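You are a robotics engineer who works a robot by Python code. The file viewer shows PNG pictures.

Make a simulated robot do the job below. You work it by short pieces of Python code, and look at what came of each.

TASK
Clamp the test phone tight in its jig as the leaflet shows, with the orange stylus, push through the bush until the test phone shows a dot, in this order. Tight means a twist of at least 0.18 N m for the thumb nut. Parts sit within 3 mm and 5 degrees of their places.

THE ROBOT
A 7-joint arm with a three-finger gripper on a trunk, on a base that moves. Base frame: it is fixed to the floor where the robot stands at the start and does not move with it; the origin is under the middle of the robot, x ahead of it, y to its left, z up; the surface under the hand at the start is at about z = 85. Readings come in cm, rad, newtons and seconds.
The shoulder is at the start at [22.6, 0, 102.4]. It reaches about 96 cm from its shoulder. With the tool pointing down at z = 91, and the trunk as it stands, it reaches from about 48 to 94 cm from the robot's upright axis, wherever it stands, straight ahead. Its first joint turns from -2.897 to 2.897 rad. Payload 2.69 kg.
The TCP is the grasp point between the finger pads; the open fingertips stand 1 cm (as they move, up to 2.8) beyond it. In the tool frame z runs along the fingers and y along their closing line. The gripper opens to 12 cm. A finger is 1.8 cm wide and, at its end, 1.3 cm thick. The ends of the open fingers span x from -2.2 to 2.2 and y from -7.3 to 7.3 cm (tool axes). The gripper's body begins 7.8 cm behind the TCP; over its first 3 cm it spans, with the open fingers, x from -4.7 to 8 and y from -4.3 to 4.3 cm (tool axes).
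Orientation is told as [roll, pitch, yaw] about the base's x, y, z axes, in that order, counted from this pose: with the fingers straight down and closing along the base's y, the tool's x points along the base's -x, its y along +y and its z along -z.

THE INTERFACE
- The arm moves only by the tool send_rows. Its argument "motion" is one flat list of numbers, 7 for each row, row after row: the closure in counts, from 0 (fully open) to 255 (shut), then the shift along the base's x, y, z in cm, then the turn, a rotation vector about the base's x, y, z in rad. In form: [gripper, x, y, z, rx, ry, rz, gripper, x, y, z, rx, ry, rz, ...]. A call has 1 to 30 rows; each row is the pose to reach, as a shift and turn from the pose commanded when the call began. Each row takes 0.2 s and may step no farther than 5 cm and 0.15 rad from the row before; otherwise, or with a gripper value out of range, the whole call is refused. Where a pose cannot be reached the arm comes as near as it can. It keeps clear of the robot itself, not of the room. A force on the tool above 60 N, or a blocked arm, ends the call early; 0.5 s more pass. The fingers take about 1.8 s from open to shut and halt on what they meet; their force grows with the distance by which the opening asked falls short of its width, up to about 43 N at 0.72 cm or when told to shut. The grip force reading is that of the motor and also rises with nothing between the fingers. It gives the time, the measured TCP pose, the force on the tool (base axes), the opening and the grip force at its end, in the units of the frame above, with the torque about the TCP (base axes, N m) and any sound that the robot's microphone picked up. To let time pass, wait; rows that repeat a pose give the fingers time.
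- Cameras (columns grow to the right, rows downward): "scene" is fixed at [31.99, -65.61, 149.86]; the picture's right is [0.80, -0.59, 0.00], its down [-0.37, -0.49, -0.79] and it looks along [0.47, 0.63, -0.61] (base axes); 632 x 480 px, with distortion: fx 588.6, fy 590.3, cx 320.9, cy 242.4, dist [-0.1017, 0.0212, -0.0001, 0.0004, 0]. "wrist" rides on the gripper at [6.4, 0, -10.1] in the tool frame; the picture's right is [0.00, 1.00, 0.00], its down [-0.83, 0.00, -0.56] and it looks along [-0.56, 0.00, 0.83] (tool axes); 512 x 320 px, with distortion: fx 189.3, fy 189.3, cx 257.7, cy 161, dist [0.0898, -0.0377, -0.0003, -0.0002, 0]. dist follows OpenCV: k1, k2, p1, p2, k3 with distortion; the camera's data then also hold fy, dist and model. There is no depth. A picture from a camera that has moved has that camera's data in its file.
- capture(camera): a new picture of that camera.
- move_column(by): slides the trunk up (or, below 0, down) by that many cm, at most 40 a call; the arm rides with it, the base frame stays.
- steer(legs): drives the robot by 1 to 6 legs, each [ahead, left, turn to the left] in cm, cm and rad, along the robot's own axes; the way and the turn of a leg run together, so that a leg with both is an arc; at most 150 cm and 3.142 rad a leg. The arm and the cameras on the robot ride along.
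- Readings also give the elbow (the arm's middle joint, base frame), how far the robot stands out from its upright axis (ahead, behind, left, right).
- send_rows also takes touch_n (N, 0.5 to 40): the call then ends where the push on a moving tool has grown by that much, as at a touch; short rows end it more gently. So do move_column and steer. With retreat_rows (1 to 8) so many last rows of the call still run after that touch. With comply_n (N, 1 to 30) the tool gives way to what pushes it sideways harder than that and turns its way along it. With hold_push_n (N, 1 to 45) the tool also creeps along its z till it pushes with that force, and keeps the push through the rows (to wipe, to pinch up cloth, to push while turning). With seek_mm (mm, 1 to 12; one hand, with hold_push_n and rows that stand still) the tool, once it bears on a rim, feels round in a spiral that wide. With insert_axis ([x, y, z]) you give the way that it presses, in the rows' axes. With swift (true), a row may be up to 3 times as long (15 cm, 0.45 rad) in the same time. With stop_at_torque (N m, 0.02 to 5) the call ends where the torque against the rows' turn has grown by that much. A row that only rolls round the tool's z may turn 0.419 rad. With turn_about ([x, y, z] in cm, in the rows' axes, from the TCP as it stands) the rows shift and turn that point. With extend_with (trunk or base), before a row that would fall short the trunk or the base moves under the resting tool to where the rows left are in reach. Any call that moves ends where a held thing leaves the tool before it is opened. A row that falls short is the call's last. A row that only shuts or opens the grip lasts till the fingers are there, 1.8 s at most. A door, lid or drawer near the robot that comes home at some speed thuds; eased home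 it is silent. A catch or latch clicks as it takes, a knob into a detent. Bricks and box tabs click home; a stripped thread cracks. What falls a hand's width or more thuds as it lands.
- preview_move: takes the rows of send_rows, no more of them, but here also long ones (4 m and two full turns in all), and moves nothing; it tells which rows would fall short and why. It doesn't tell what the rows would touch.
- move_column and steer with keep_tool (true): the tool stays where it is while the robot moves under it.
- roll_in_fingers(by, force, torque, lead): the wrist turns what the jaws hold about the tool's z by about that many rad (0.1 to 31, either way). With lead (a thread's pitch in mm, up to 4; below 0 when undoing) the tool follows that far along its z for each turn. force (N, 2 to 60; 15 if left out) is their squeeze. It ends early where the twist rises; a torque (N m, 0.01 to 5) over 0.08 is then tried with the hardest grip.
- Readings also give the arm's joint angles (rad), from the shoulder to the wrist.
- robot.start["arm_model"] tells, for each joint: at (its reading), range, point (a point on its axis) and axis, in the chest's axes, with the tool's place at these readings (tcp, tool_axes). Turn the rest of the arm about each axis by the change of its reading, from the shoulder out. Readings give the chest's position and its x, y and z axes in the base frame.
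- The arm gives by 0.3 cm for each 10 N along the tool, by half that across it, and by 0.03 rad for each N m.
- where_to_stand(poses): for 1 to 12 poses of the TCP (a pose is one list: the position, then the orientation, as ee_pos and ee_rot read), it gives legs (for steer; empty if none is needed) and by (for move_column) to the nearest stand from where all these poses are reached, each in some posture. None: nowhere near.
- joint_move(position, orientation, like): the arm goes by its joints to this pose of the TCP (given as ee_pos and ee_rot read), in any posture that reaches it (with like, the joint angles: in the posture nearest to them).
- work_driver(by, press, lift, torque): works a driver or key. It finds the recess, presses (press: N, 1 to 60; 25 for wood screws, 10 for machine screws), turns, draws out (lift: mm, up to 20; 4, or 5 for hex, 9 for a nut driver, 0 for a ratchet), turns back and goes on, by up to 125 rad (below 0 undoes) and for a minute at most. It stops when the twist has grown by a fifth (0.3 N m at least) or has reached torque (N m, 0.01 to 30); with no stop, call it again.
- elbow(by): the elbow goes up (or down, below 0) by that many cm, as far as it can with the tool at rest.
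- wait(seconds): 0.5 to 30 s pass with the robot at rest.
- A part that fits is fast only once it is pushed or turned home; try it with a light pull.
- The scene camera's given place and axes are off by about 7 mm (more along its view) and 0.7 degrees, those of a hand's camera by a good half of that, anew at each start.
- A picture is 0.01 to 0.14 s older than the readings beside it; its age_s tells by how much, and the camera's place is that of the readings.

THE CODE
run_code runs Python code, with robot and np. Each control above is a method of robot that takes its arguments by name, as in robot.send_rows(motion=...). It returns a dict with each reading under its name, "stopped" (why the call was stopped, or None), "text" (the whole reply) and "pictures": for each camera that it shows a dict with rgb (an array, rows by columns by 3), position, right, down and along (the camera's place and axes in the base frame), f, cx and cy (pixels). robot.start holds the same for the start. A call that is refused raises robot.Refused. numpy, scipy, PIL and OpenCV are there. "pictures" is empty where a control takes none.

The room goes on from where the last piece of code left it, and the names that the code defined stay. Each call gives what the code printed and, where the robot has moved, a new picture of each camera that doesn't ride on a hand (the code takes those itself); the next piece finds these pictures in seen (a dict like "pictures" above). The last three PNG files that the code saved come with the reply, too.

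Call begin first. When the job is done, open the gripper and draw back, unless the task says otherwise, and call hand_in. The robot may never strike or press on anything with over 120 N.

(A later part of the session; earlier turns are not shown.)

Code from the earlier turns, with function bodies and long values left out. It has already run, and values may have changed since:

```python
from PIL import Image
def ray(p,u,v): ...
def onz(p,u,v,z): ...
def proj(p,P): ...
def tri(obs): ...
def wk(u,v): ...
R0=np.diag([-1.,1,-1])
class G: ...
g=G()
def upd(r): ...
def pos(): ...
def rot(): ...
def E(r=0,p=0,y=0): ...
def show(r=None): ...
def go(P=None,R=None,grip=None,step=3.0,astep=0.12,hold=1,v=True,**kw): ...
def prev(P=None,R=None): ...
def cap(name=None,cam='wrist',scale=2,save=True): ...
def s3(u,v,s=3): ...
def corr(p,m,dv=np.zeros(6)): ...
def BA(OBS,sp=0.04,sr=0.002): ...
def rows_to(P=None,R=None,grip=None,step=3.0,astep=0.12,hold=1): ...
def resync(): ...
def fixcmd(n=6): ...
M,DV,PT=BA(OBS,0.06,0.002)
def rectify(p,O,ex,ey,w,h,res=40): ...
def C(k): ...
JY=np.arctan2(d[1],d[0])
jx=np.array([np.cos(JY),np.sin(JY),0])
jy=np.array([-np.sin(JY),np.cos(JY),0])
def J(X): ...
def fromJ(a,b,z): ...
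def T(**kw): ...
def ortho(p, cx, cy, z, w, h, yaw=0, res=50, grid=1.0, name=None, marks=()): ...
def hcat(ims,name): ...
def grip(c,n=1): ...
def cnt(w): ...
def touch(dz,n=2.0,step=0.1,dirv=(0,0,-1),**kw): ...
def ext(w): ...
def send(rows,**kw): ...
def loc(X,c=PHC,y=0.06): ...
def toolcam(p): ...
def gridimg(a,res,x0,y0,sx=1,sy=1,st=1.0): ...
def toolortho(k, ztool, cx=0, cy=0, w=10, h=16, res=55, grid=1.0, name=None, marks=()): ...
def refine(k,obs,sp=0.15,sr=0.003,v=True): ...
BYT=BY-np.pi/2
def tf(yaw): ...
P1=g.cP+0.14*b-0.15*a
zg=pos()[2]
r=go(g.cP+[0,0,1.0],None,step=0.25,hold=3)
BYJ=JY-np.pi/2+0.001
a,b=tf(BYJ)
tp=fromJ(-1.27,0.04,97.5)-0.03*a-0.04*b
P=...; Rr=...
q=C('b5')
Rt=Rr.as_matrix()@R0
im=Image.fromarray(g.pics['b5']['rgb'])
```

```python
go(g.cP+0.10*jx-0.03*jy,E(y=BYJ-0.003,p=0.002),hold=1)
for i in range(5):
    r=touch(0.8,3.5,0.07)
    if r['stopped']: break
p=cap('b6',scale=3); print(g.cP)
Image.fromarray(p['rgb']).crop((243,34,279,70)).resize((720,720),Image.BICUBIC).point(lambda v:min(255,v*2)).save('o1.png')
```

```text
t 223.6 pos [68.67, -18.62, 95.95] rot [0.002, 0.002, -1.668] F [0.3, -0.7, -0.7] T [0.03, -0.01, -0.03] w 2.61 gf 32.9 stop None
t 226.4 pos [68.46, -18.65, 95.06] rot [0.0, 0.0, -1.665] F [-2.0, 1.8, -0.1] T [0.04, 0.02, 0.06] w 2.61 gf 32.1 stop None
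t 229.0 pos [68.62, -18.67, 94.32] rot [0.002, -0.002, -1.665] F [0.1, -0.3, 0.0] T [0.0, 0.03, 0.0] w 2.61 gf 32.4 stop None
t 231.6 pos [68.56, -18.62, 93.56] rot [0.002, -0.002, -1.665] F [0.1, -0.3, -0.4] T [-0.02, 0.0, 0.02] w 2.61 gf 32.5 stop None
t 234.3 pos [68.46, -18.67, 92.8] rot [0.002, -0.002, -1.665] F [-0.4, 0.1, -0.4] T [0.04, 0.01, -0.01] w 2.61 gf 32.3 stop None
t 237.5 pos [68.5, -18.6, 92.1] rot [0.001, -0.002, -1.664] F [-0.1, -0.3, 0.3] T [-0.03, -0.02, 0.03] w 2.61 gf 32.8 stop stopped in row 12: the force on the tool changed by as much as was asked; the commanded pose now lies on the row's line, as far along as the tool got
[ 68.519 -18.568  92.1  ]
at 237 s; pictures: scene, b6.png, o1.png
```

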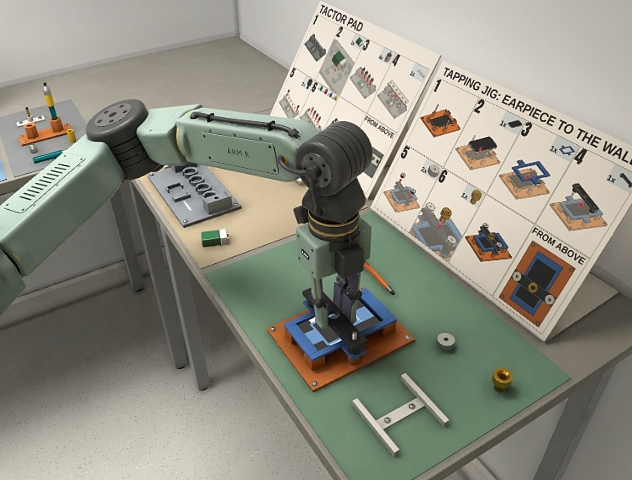

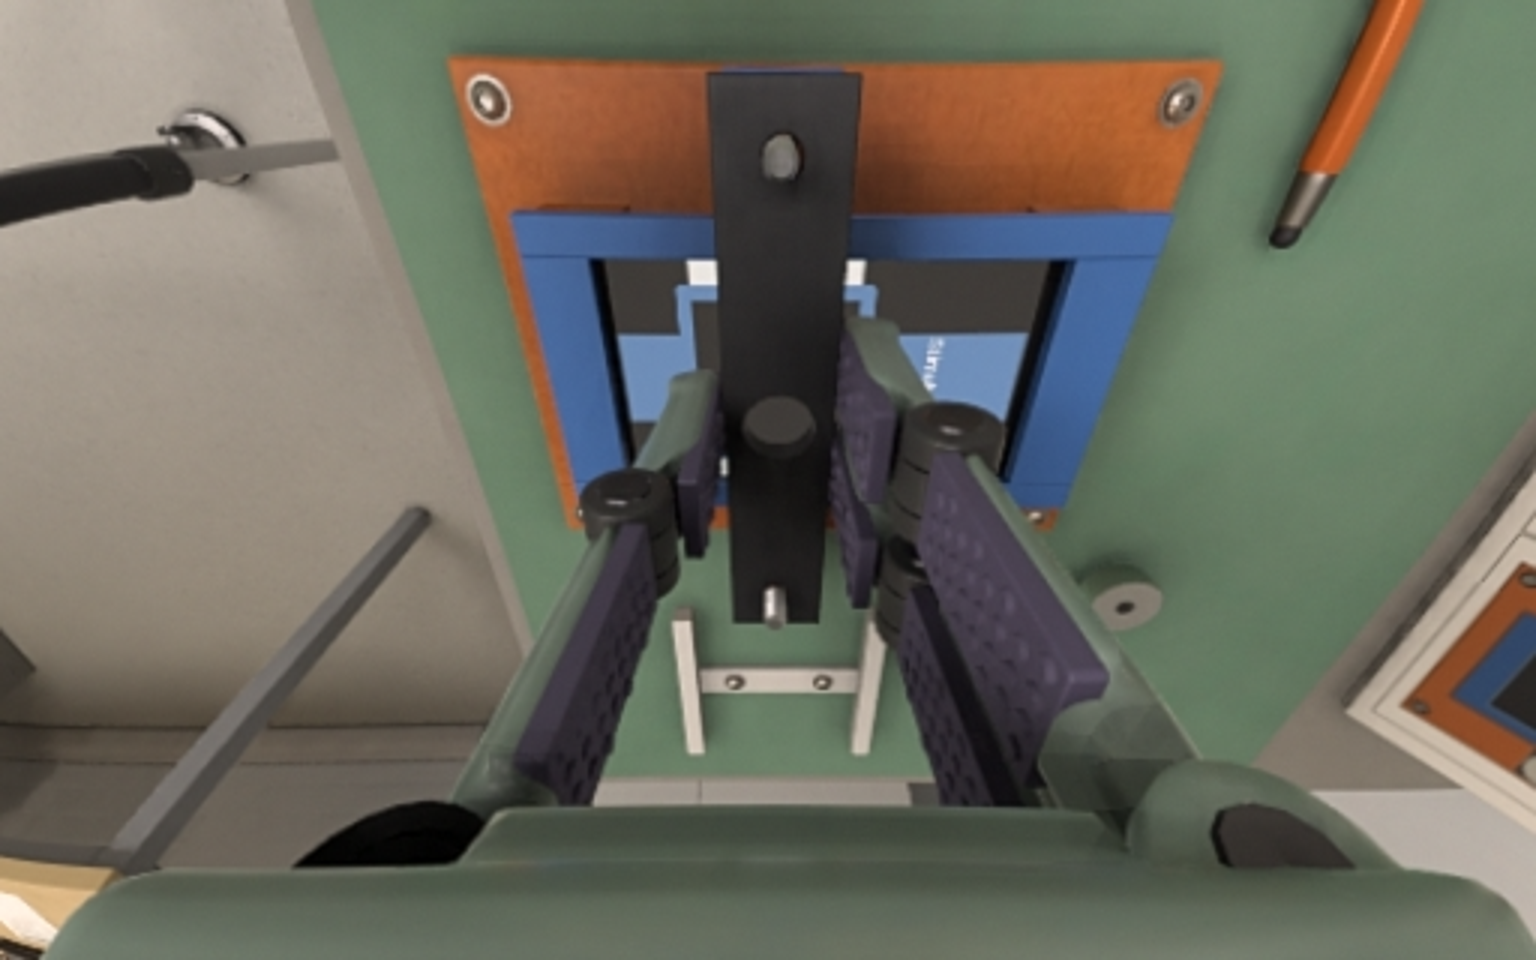

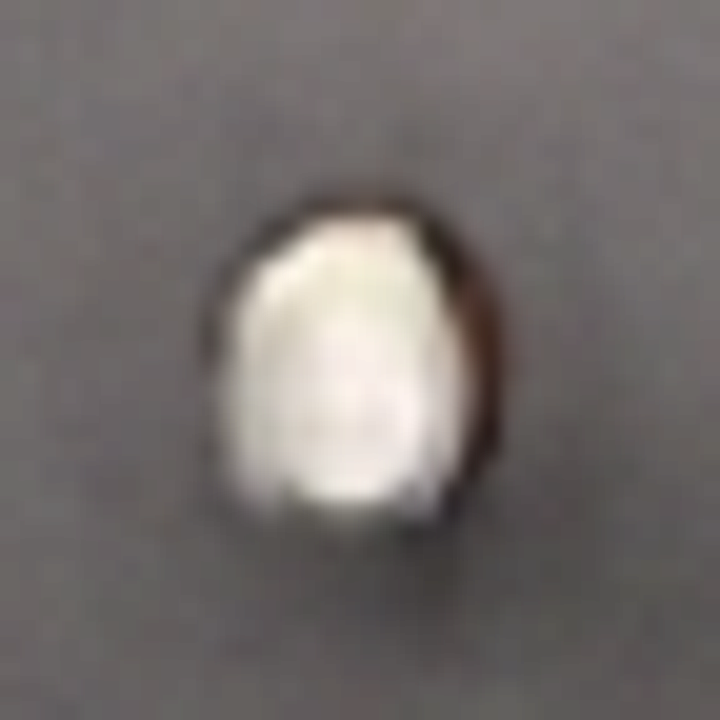

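```python
grip(cnt(4.0),2)
go(g.cP+[0,0,5],None,step=1.5,hold=0)
go(fromJ(-2,0,98),E(y=JY),hold=2,grip=0); cap('b7',scale=3)
# side look at nut 1 and the bush
go([77,-30,98],E(y=-0.7),hold=0,v=False)
prev([80,-33,91],E(p=-0.6,y=-1.2))
go([82,-30,96],E(y=0),hold=2); cap('n1',scale=3)
N1=PT['nut1']
ortho(C('n1'),N1[0],N1[1],86.62,5,5,0,res=120,grid=0.5,name='o1.png')
```

```text
t 239.5 pos [68.7, -18.6, 97.14] rot [0.001, -0.002, -1.664] F [-0.1, 0.0, 0.1] T [0.03, -0.01, 0.0] w 4.01 gf 0.1 stop None
t 242.8 pos [67.73, -18.59, 97.98] rot [0.003, -0.001, -0.094] F [-1.0, -0.9, -0.5] T [0.01, 0.0, 0.0] w 11.95 gf 0.0 stop None
every row is in reach
t 246.1 pos [82.03, -30.04, 96.07] rot [0.001, 0.001, 0.004] F [0.2, -0.4, -0.3] T [0.01, -0.01, 0.02] w 11.95 gf 0.1 stop None
at 246 s; pictures: scene, b7.png, n1.png, o1.png
```

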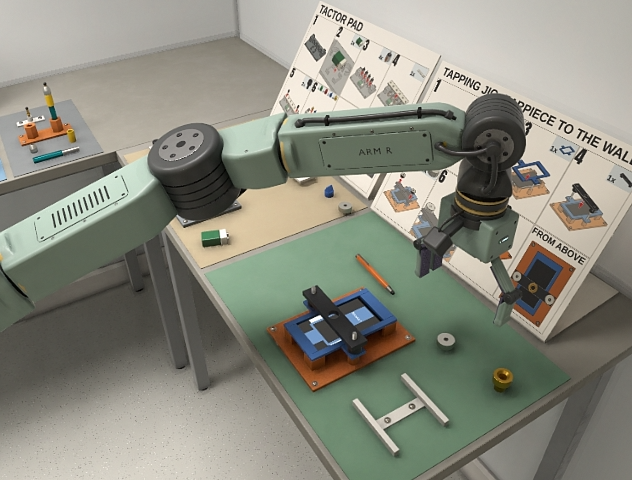

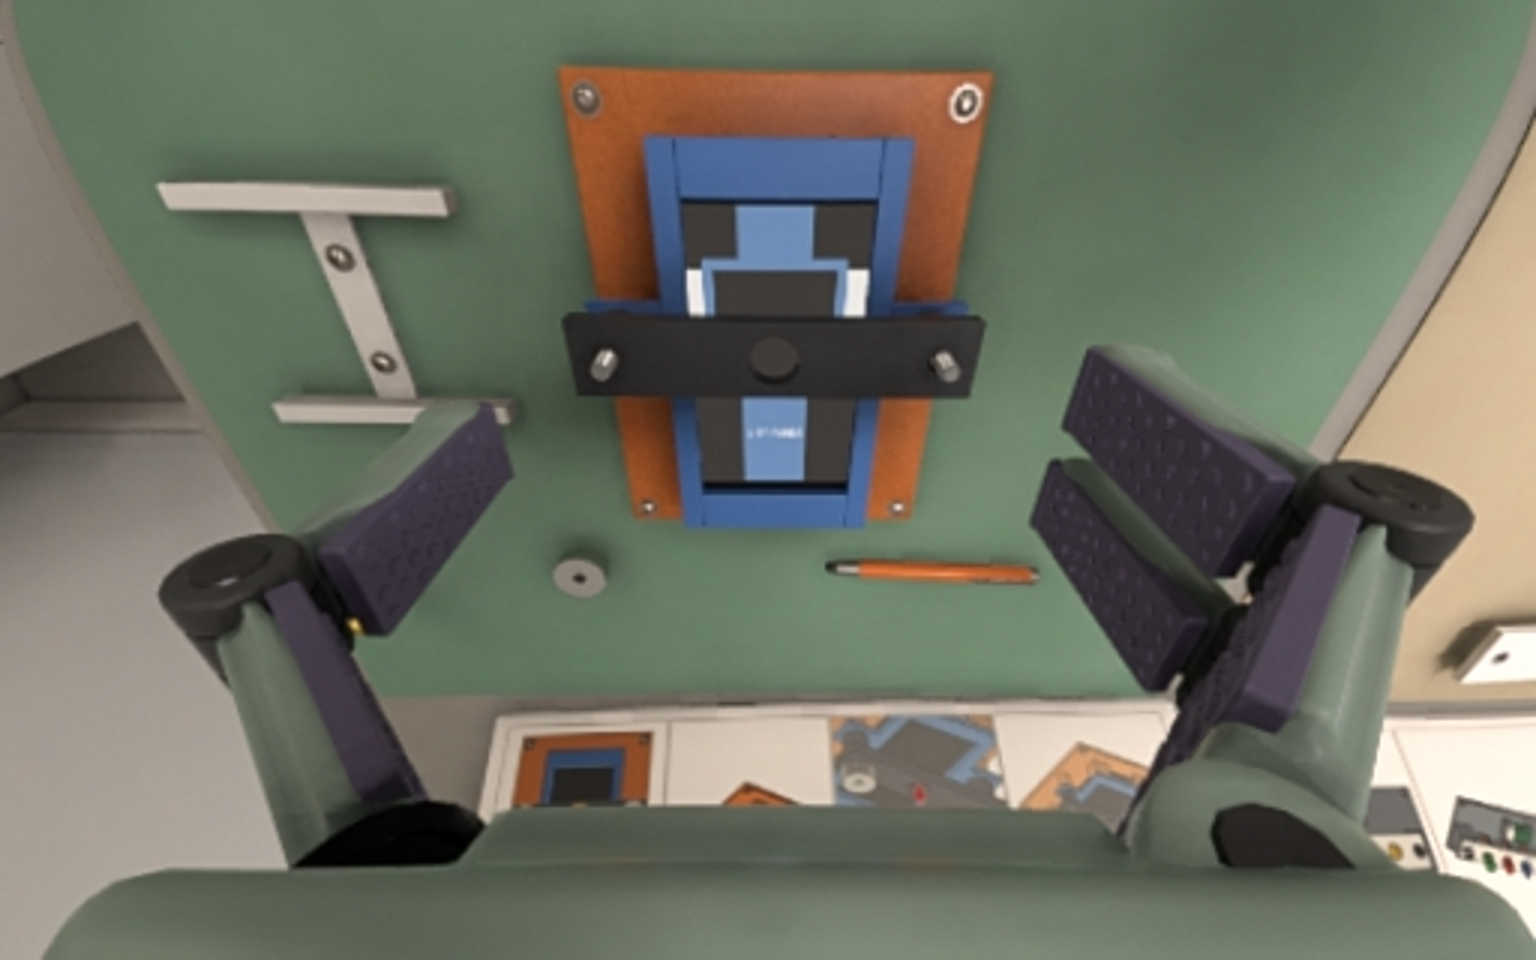

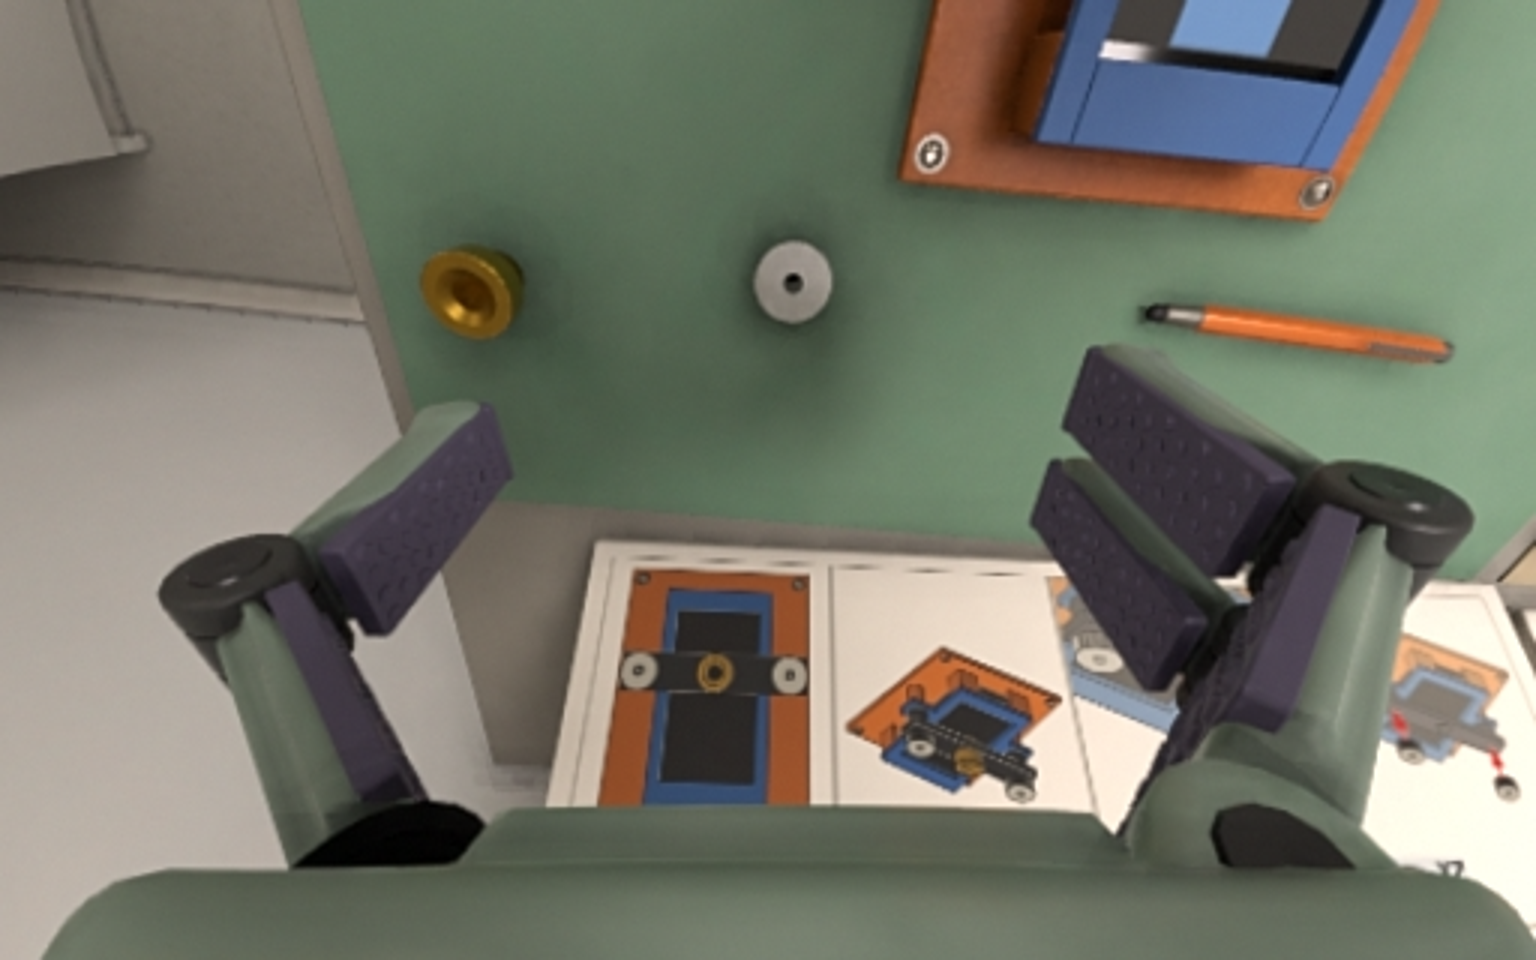

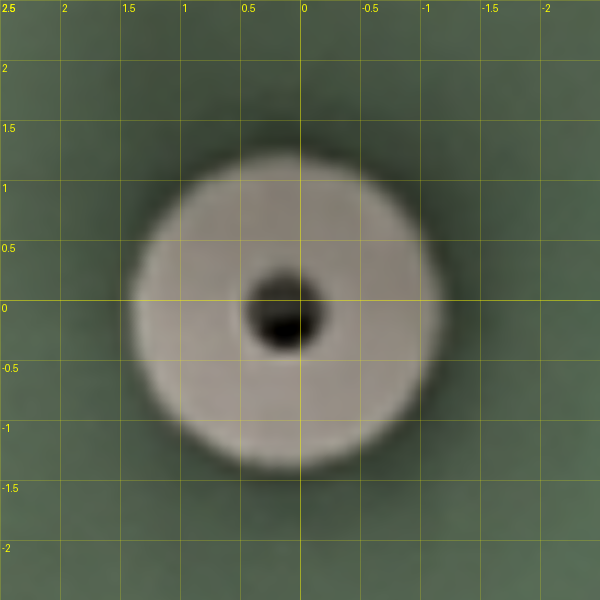

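```python
P,Rr=refine('b7',dict(sNR=(586,98),sNL=(965,102),sFR=(648,507),sFL=(898,507),h1=(340,257),h2=(383,361),cNR=(558,66),cNL=(995,72),nut1=(579,578)))
q=C('b7'); print(J(onz(q,*s3(600,372),91.45)),J(onz(q,*s3(950,373),91.45)),J(onz(q,*s3(774,359),90.4)))
grip(cnt(4.0),1)
go([80.7,-29.5,90.5],E(y=0),step=1.5,hold=2)
cap('n2',scale=2)
toolortho('n2',pos()[2]-86.62,w=6,h=6,res=100,grid=0.5,name='o1.png')
```

```text
b7 rms 0.18382821178431016 dv [-0.005 -0.053 -0.024 -0.     0.001  0.001] TCP [ 67.818 -18.554  97.998] inJ [-1.909 -0.011 97.998] rot [ 0.003 -0.    -0.091] yaw-JY 0.0019 | cmd [ 82. -30.  96.] diff [-14.182  11.446   1.998]
[-1.199 -5.445 91.45 ] [-1.225  5.45  91.45 ] [-1.266 -0.037 90.4  ]
t 248.8 pos [80.96, -29.45, 90.58] rot [0.001, 0.0, 0.004] F [-0.3, -0.2, 0.6] T [0.01, 0.03, 0.0] w 3.98 gf 0.0 stop None
at 249 s; pictures: scene, n2.png, o1.png
```

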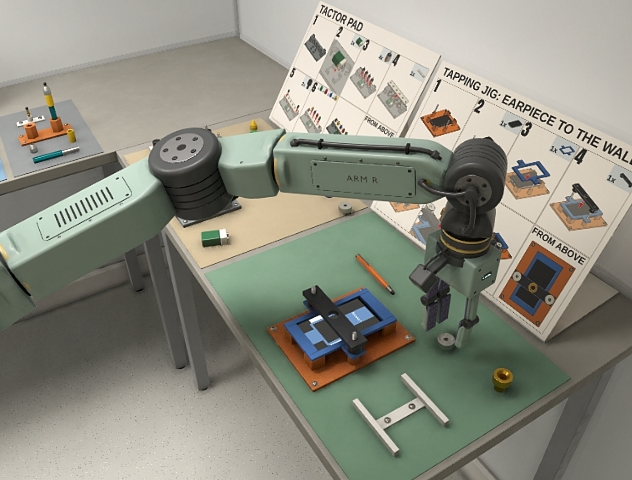

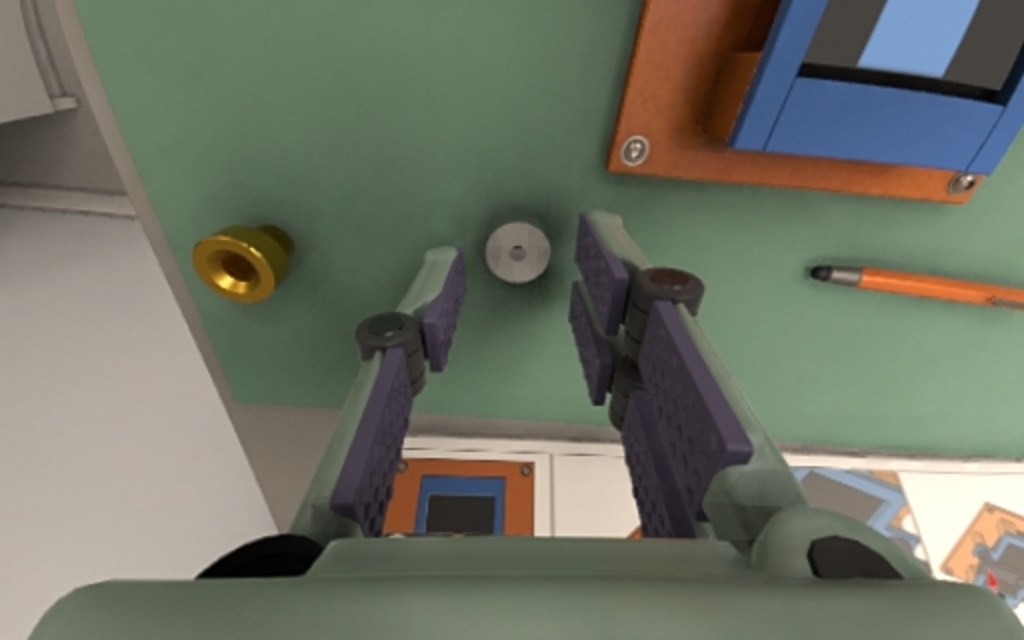

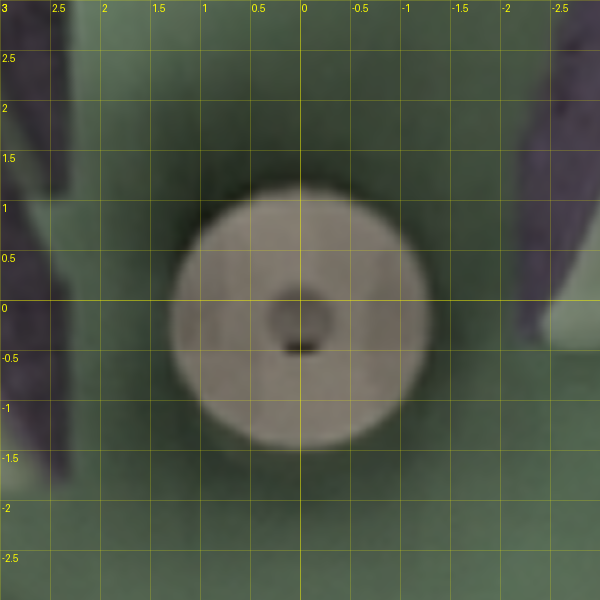

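```python
go(g.cP+[-0.17,-0.02,0],None,hold=0,v=False)
r=go([g.cP[0],g.cP[1],88.25],None,step=0.4,hold=1,touch_n=3.5)
cap('n3',save=False); z3=pos()[2]
for w in (3.0,2.0):
    r=grip(cnt(w),3); show(r)
zg=pos()[2]; cap('n4',save=False)
r=go(g.cP+[0,0,1.5],None,step=0.3,hold=2)
cap('n5',scale=3)
hcat([toolortho(k,z-86.62,w=5,h=5,res=100,grid=0.5) for k,z in (('n3',z3),('n4',zg),('n5',zg))],'o1.png')
```

```text
t 251.0 pos [80.65, -29.63, 88.11] rot [0.001, 0.001, 0.004] F [-0.8, -0.1, -0.2] T [0.04, -0.01, -0.02] w 3.98 gf 0.0 stop None
t 252.0 pos [80.64, -29.64, 88.11] rot [0.001, 0.001, 0.004] F [0.7, 1.1, -0.2] T [-0.03, 0.02, 0.07] w 3.0 gf 0.1 stop None
t 253.2 pos [80.64, -29.64, 88.1] rot [0.001, 0.001, 0.004] F [0.3, 0.4, 0.1] T [0.01, 0.0, -0.02] w 2.5 gf 23.7 stop None
t 254.7 pos [80.57, -29.57, 89.73] rot [0.001, 0.001, 0.004] F [0.3, -0.4, 0.2] T [-0.03, 0.01, -0.03] w 2.5 gf 24.1 stop None
at 255 s; pictures: scene, n5.png, o1.png
```

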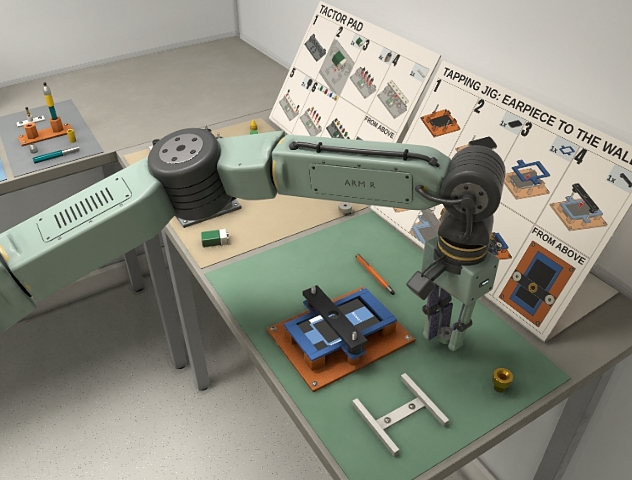

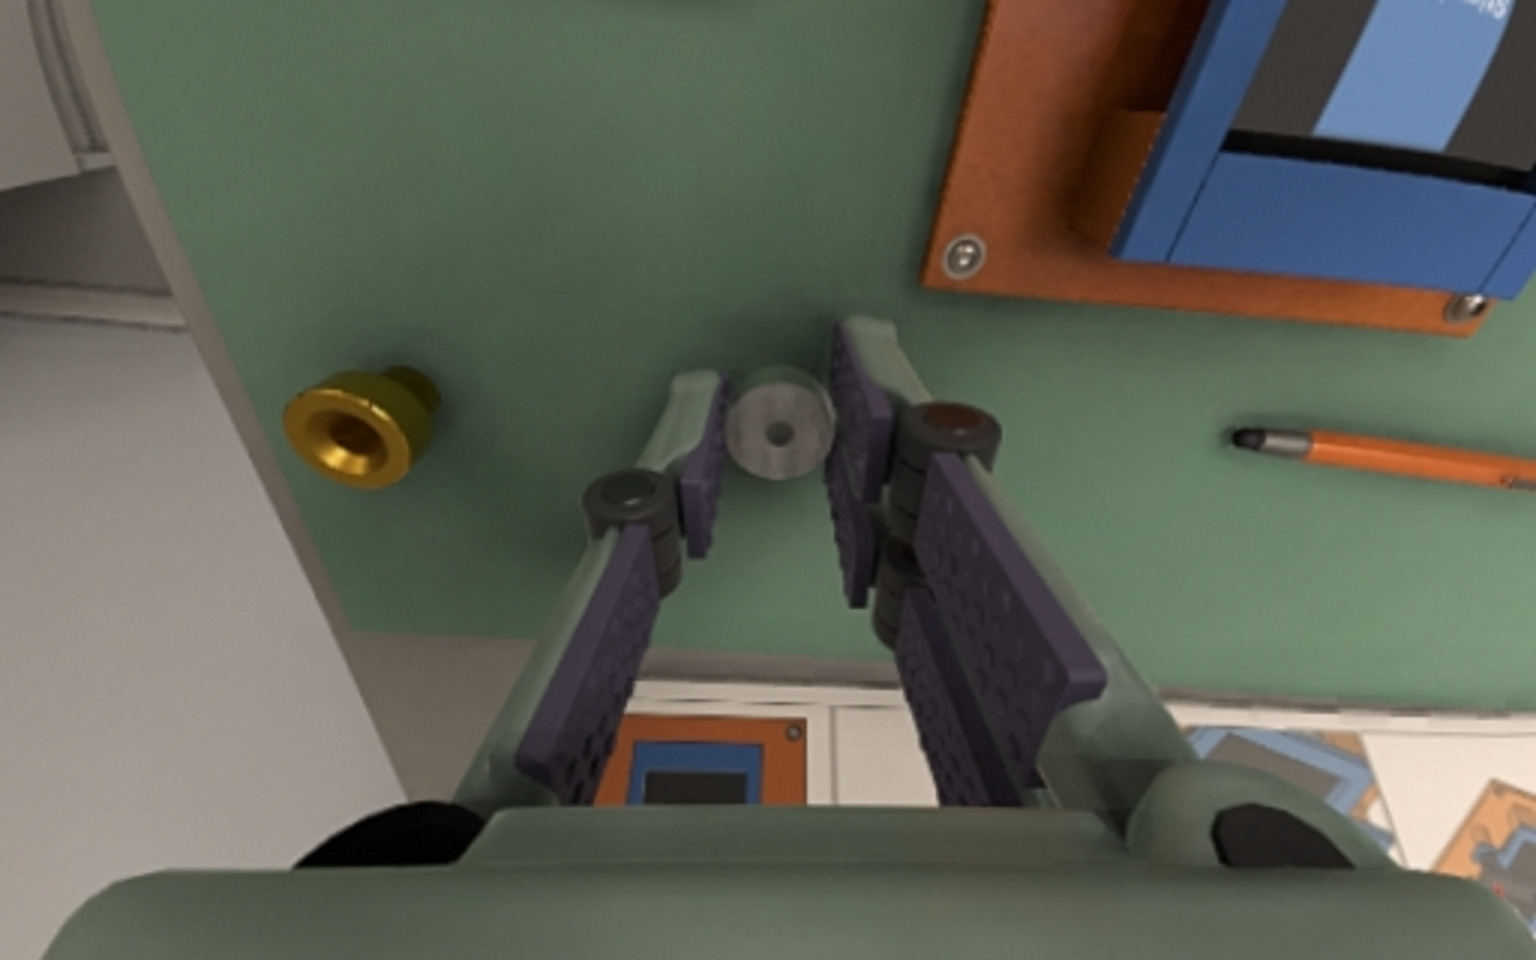

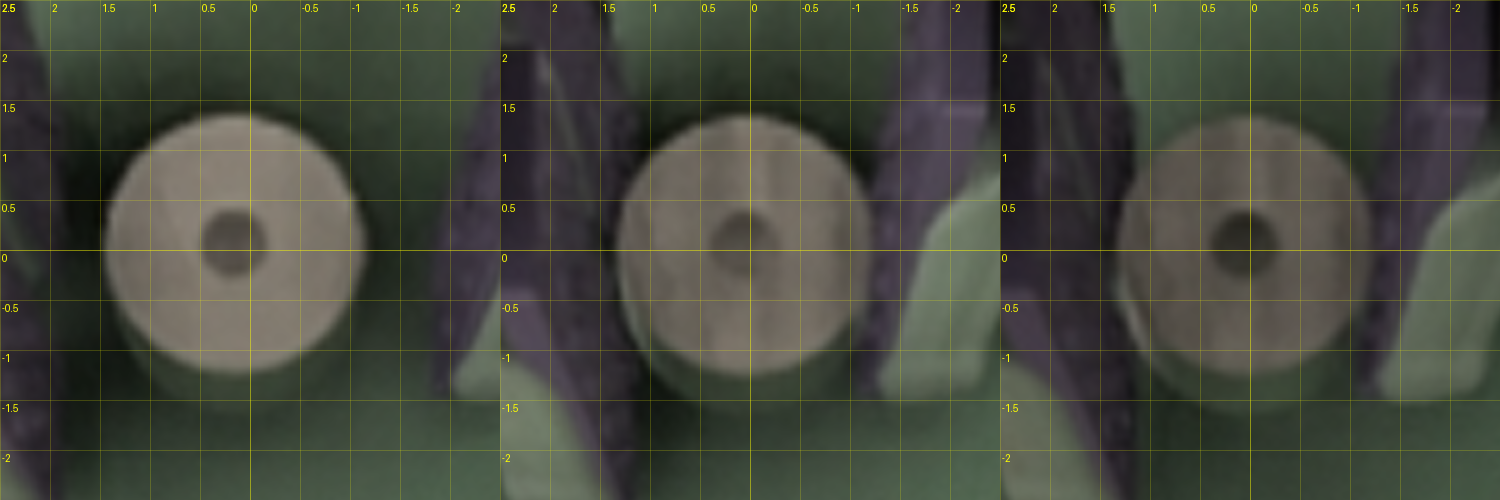

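```python
go([g.cP[0],g.cP[1],97.0],None,step=2,hold=0)
NY=JY+np.pi/2; a,b=tf(NY)
SR=fromJ(-1.26,-5.42,91.45); SL=fromJ(-1.26,5.42,91.45)
tp=SR-0.05*a-0.05*b; tp[2]=97.6
go(tp,E(y=NY),step=1.5,hold=2); print(g.last['joint angles'])
cap('n6',scale=3)
tp[2]=95.0
go(tp,E(y=NY),step=0.5,hold=2)
cap('n7',scale=3)
```

```text
t 256.0 pos [80.5, -29.65, 96.92] rot [0.001, 0.001, 0.003] F [0.5, -0.2, 0.6] T [0.04, -0.03, -0.02] w 2.5 gf 23.9 stop None
t 259.0 pos [67.89, -24.17, 97.69] rot [0.006, -0.003, 1.48] F [0.2, 0.3, -0.2] T [0.0, 0.01, -0.03] w 2.5 gf 24.2 stop None
[-0.384, 1.993, 1.457, 1.606, -2.002, -1.662, -2.745]
t 260.7 pos [67.93, -24.15, 95.12] rot [0.003, -0.002, 1.475] F [0.7, 0.1, -0.7] T [0.02, -0.02, -0.03] w 2.5 gf 24.2 stop None
at 261 s; pictures: scene, n6.png, n7.png
```

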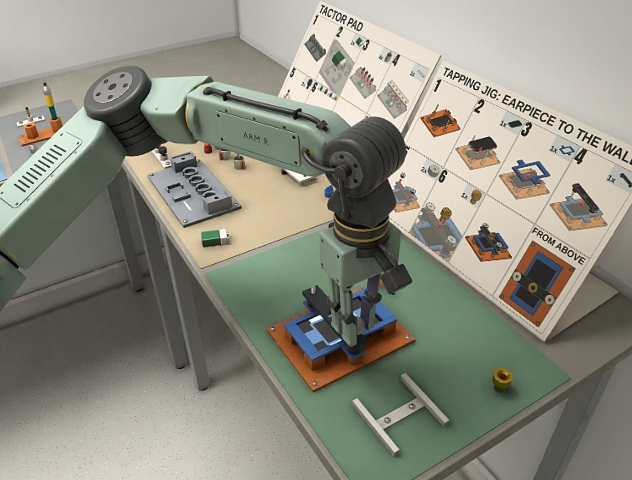

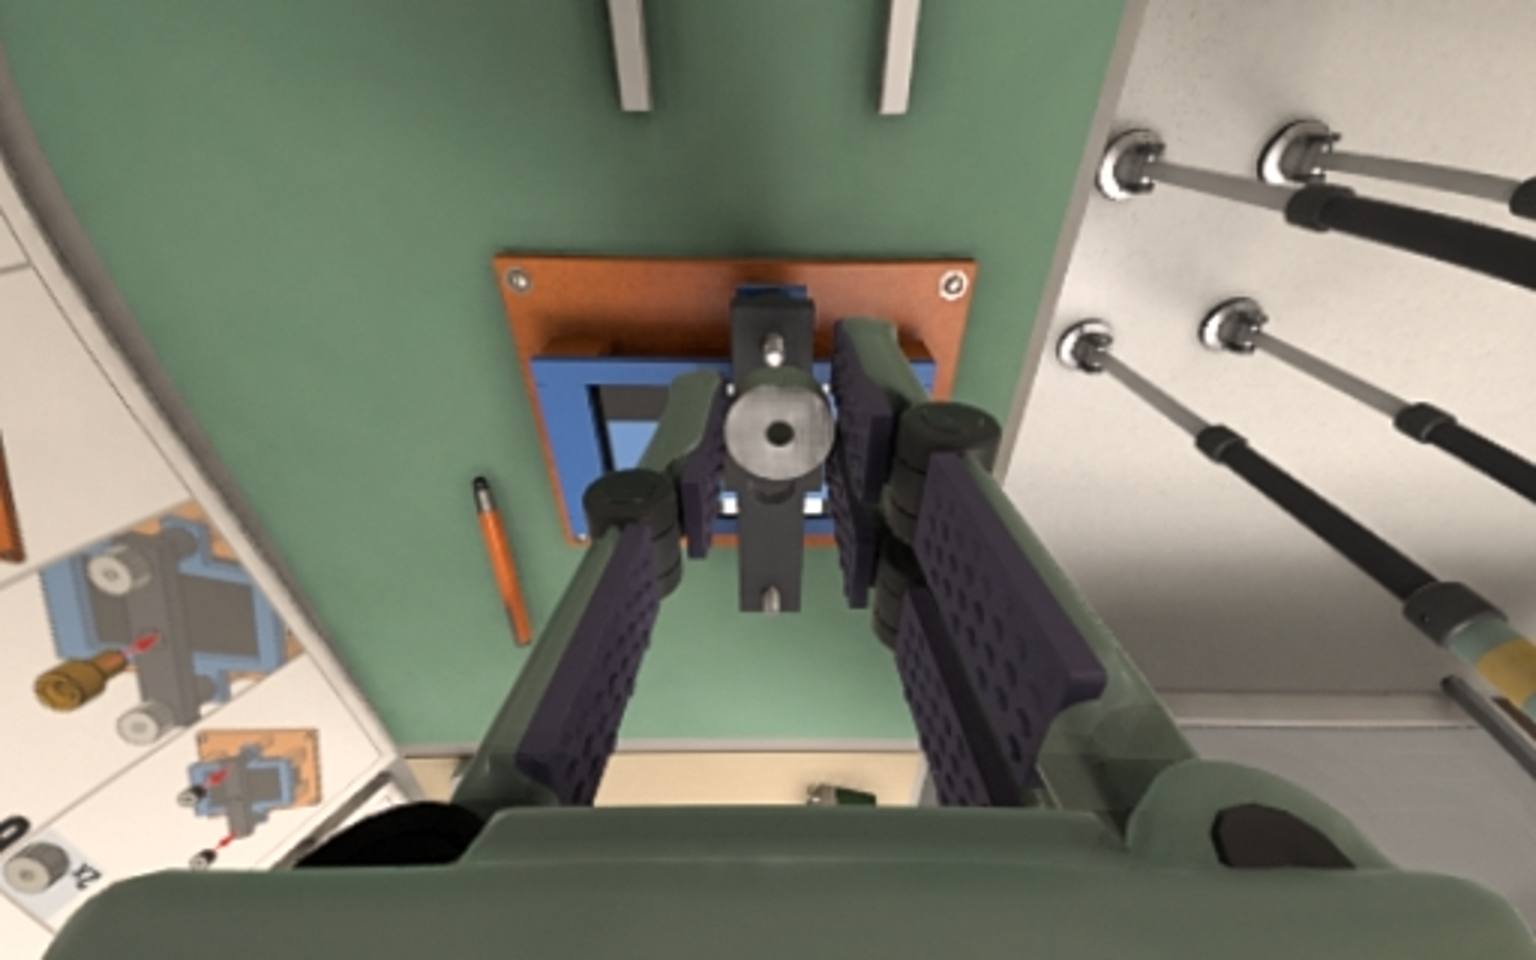

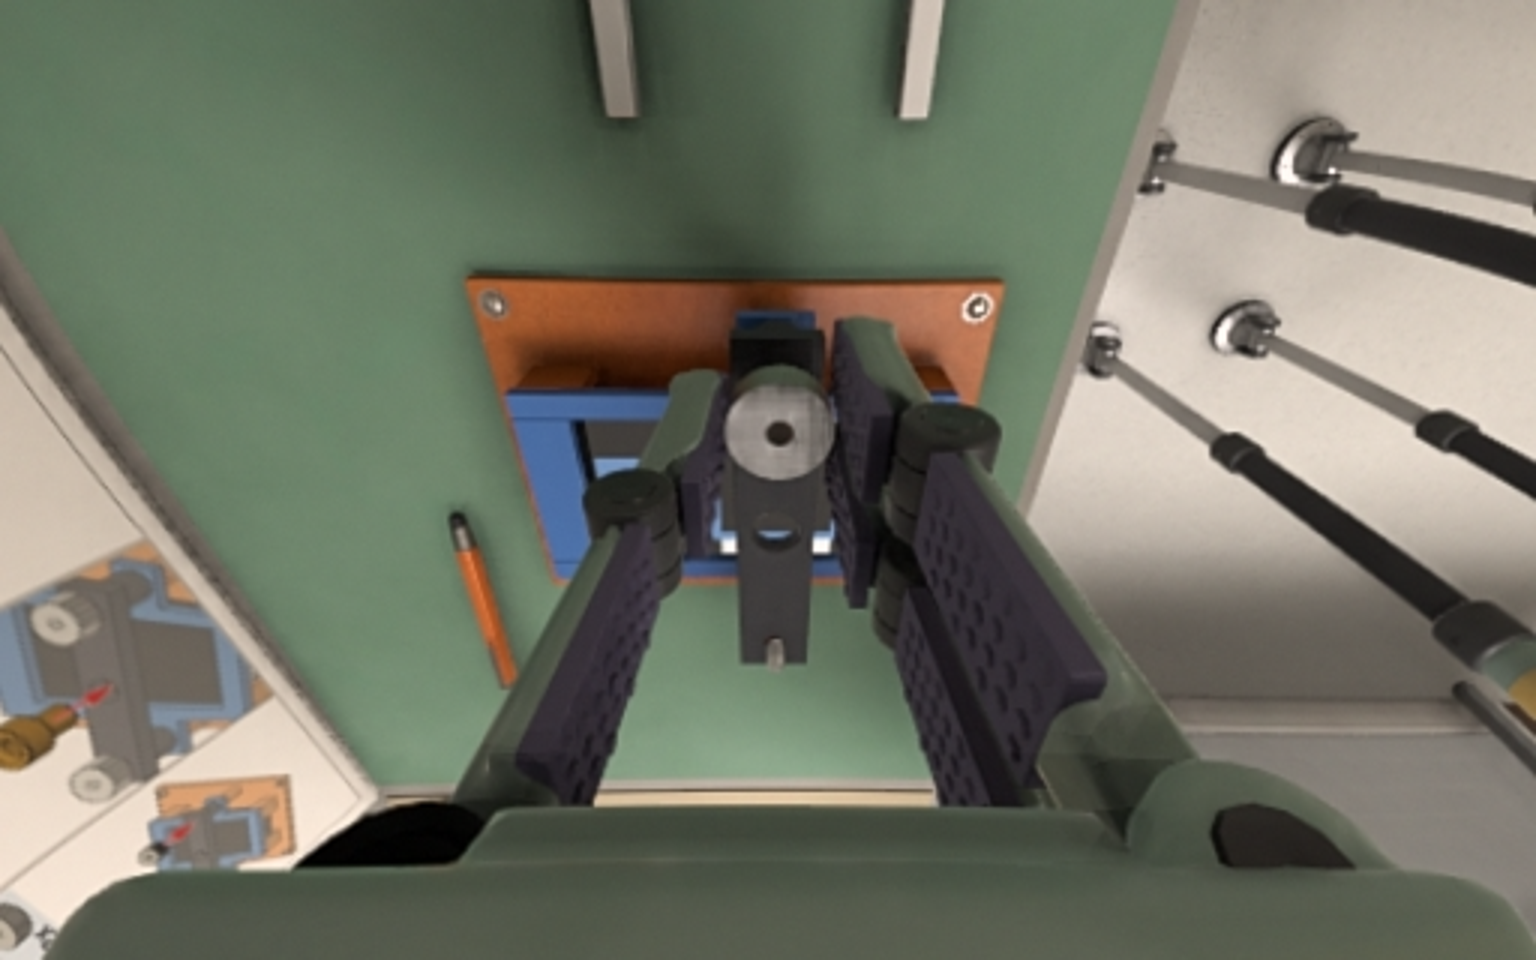

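```python
refine('f10',dict(sNR=(580,95),sNL=(983,101),sFR=(647,521),sFL=(906,522),h1=(323,262),h2=(370,371),cNR=(552,63),cNL=(1014,68),nut1=(575,593)))
refine('b6',dict(sNL=(488,99),sFL=(1181,102),cNL=(447,57),cFL=(1224,61),nut1=(1125,608),h1=(735,682),h2=(823,682)))
refine('n1',dict(sFR=(931,153),sFL=(1317,192),cFR=(898,180),nut1=(793,283)))
for n,o in dict(frFR=dict(f10=(686,544),b7=(687,528),n1=(1035,143),b6=(1066,507)),frFL=dict(f10=(872,544),b7=(863,527),n1=(1331,169),b6=(1173,214),b5=(1097,197)),
  frNL=dict(f10=(930,140),b7=(914,140),b6=(513,212),b5=(569,193)),
  Hn=dict(a6=(975,41),f10=(431,219),b7=(446,216),p16=(427,222)),Hf=dict(a6=(697,29),f5=(434,350),f6=(429,363),p12=(429,527),p11=(487,457)),
  tipR=dict(f10=(597,386),b7=(600,372),p16=(592,389),b6=(774,620)),tipL=dict(f10=(965,387),b7=(950,373),p16=(964,393),b6=(781,163),b5=(785,150))).items():
    X,e=T(**o); PT[n]=X; print(n,J(X),e)
P6,R6=refine('n6',dict(sFR=(518,280),sNR=(953,285),cFR=(495,258),cNR=(977,264),frFR=(530,360),tipL=(771,608)))
print('stud',J(onz(C('n6'),*s3(773,356),91.45)))
P7,R7=refine('n7',dict(sFR=(493,304),sNR=(977,307),cFR=(467,280),cNR=(1004,284),frFR=(507,395),tipL=(775,665)))
for P_,R_ in ((P6,R6),(P7,R7)): print('nut',J(P_+R_.as_matrix()@np.array([0.05,0.05,-2.95])))
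```

```text
f10 rms 0.16159300756261422 dv [ 0.019 -0.023 -0.059 -0.001  0.     0.002] TCP [ 67.854 -18.698  96.806] inJ [-1.859 -0.151 96.806] rot [ 0.001 -0.001 -0.089] yaw-JY 0.0031 | cmd [ 68.009 -24.054  95.   ] diff [-0.155  5.356  1.806]
b6 rms 0.3963269471294687 dv [-0.078  0.007  0.012 -0.     0.001  0.   ] TCP [ 68.447 -18.66   92.094] inJ [-1.272 -0.058 92.094] rot [-0.002 -0.    -1.663] yaw-JY -1.5701 | cmd [ 68.009 -24.054  95.   ] diff [ 0.438  5.394 -2.906]
n1 rms 0.3326330957734491 dv [ 0.08  -0.071  0.013 -0.001 -0.001 -0.001] TCP [ 82.02  -30.061  95.995] inJ [ 13.296 -10.155  95.995] rot [-0.002  0.001  0.005] yaw-JY 0.0974 | cmd [ 68.009 -24.054  95.   ] diff [14.011 -6.006  0.995]
frFR [ 7.439 -3.86  88.298] [0.009, 0.045, 0.045, 0.008]
frFL [ 7.315  4.04  88.371] [0.026, 0.052, 0.009, 0.043, 0.026]
frNL [-7.134  4.06  88.277] [0.021, 0.007, 0.025, 0.03]
Hn [ -4.85  -10.869  87.295] [0.353, 0.084, 0.142, 0.132]
Hf [  3.284 -11.157  86.464] [0.017, 0.023, 0.028, 0.003, 0.027]
tipR [-1.286 -5.368 91.55 ] [0.037, 0.057, 0.043, 0.035]
tipL [-1.281  5.387 91.529] [0.006, 0.038, 0.036, 0.01, 0.02]
n6 rms 0.3419335151661713 dv [ 0.066  0.133  0.093  0.002 -0.001  0.002] TCP [ 67.898 -24.038  97.777] inJ [-1.322 -5.464 97.777] rot [ 0.003 -0.004  1.482] yaw-JY 1.5746 | cmd [ 68.009 -24.054  95.   ] diff [-0.111  0.016  2.777]
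stud [-1.253 -5.397 91.45 ]
n7 rms 0.44921090258878804 dv [ 0.069 -0.016  0.17  -0.    -0.001  0.001] TCP [ 68.001 -24.064  95.079] inJ [-1.218 -5.481 95.079] rot [ 0.002 -0.001  1.478] yaw-JY 1.5705 | cmd [ 68.009 -24.054  95.   ] diff [-0.009 -0.01   0.079]
nut [-1.381 -5.403 94.827]
nut [-1.274 -5.427 92.129]
at 261 s; pictures: none, as the robot has not moved
```

```python
go(g.cP+0.035*jy,None,hold=1)
r=touch(1.3,3.0,0.05); print(g.cP)
r=upd(robot.wait(seconds=0.5)); show()
cap('n8',scale=3)
```

```text
t 261.2 pos [68.11, -23.97, 94.88] rot [0.005, -0.002, 1.475] F [-0.1, 0.7, -0.4] T [0.0, -0.02, 0.01] w 2.5 gf 24.7 stop None
t 265.4 pos [67.98, -24.06, 94.09] rot [0.003, -0.002, 1.475] F [1.7, -0.5, 0.4] T [-0.03, 0.03, 0.01] w 2.5 gf 24.1 stop stopped in row 18: the force on the tool changed by as much as was asked; the commanded pose now lies on the row's line, as far along as the tool got
[ 68.012 -24.019  94.09 ]
t 265.9 pos [67.98, -24.06, 94.09] rot [0.003, -0.002, 1.475] F [0.5, -1.0, 0.1] T [-0.04, 0.04, -0.03] w 2.5 gf 24.8 stop None
at 266 s; pictures: scene, n8.png
```

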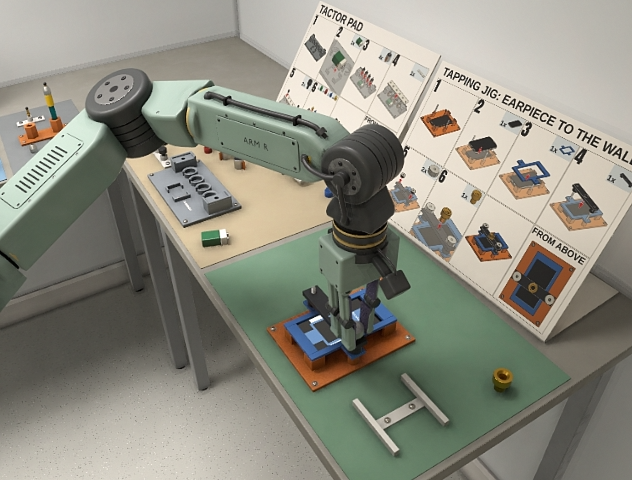

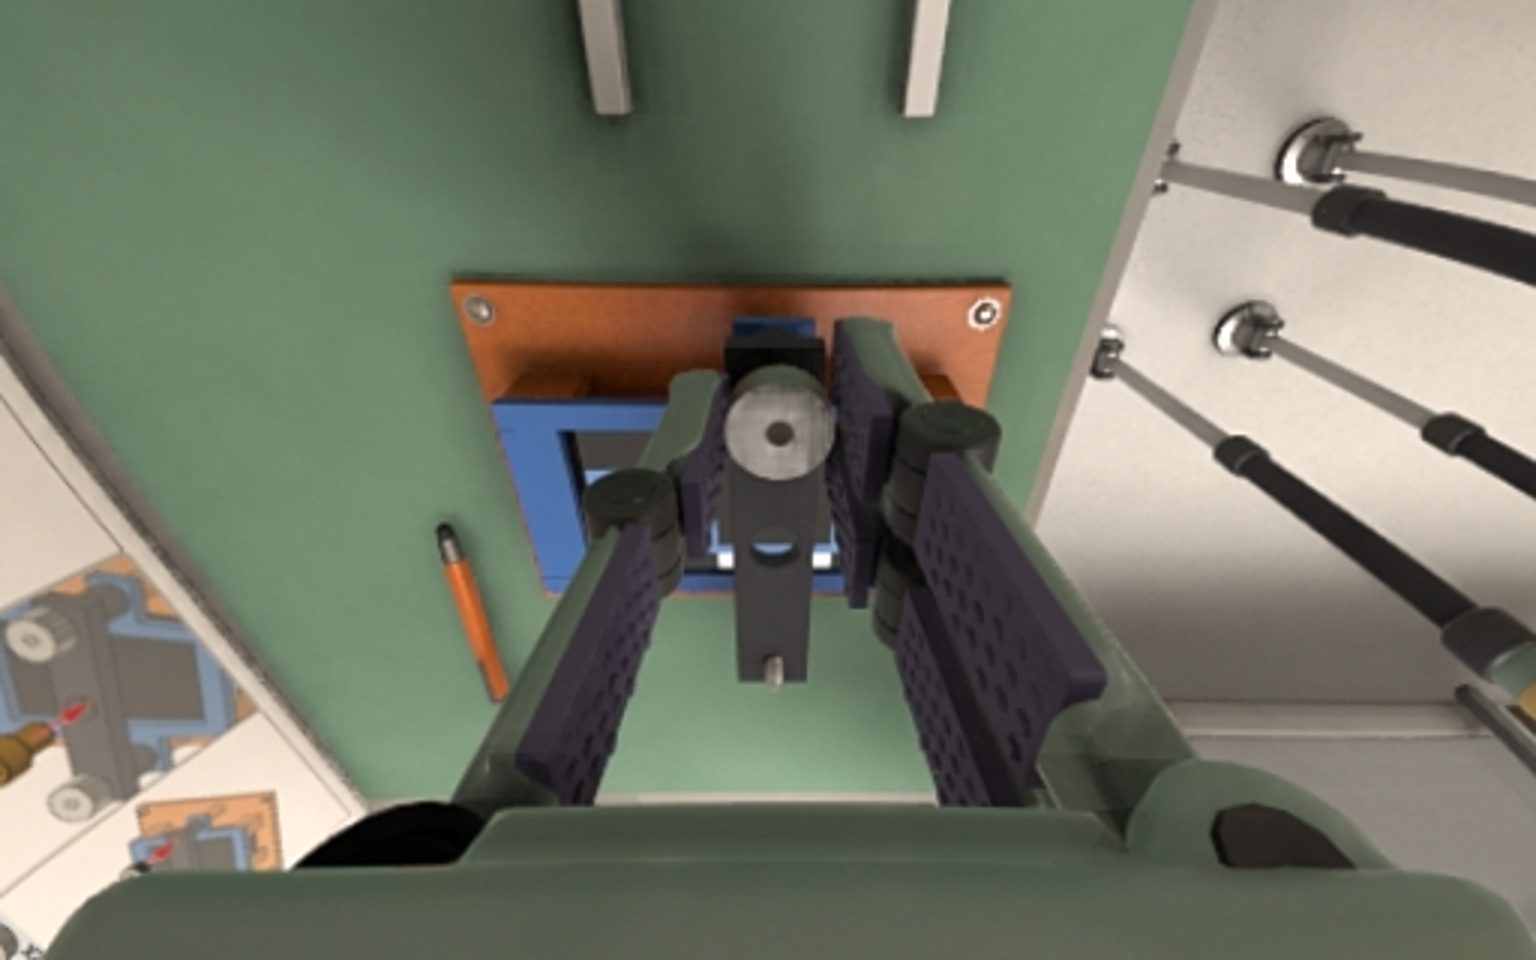

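```python
def twist(ang,step=0.2,**kw):
    n=int(np.ceil(abs(ang)/step))
    rows=[[g.grip,0,0,0,0,0,-ang*(i+1)/n] for i in range(n)]; rows+=[rows[-1]]*2
    r=send(rows,**kw); show(r); print('   mean',r.get('mean force'),r['joint angles'][-1],[l for l in r['text'].split('\n') if 'sound' in l or 'hear' in l or 'turn about' in l]); return r
r=twist(2.6,hold_push_n=4,stop_at_torque=0.12)
if not r['stopped']: r=twist(2.6,hold_push_n=4,stop_at_torque=0.12)
print(r['text'])
cap('n9',scale=3)
```

```text
t 269.1 pos [67.97, -23.92, 93.66] rot [0.0, -0.001, -1.125] F [2.7, 1.0, 4.6] T [0.05, 0.0, 0.02] w 2.5 gf 24.4 stop None
   mean [1.12, 0.55, 3.56] -0.234 ["joints allow a turn about the tool's z of: [3.142, -2.793]"]
t 272.4 pos [68.12, -24.03, 93.66] rot [0.002, 0.005, 2.555] F [3.9, -0.3, 5.4] T [-0.05, -0.14, -0.01] w 2.5 gf 23.2 stop None
   mean [5.2, -2.89, 3.27] 2.36 ["joints allow a turn about the tool's z of: [0.524, -5.411]"]
t: 272.4
ee_pos: [68.12, -24.03, 93.66]
ee_rot: [0.002, 0.005, 2.555]
contact_force: [3.9, -0.3, 5.4]
mean force: [5.2, -2.89, 3.27]
torque: [-0.05, -0.14, -0.01]
width: 2.5
grip_force: 23.2
joint angles: [-0.297, 1.55, 1.141, 1.669, -1.587, -1.995, 2.36]
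elbow: [57.86, 7.44, 102.34]
joints allow a turn about the tool's z of: [0.524, -5.411]
trunk travel left (down, up): [-59.1, 2.2]
robot x, y, heading: [0.19, 0.02, 0.005]
stands out: [75.9, 30.6, 30.6, 30.6]
chest position: [12.54, 0.0, 101.44]
chest axes: [[1.0, 0.0, 0.0], [0.0, 1.0, 0.0], [0.0, 0.0, 1.0]]
at 272 s; pictures: scene, n9.png
```

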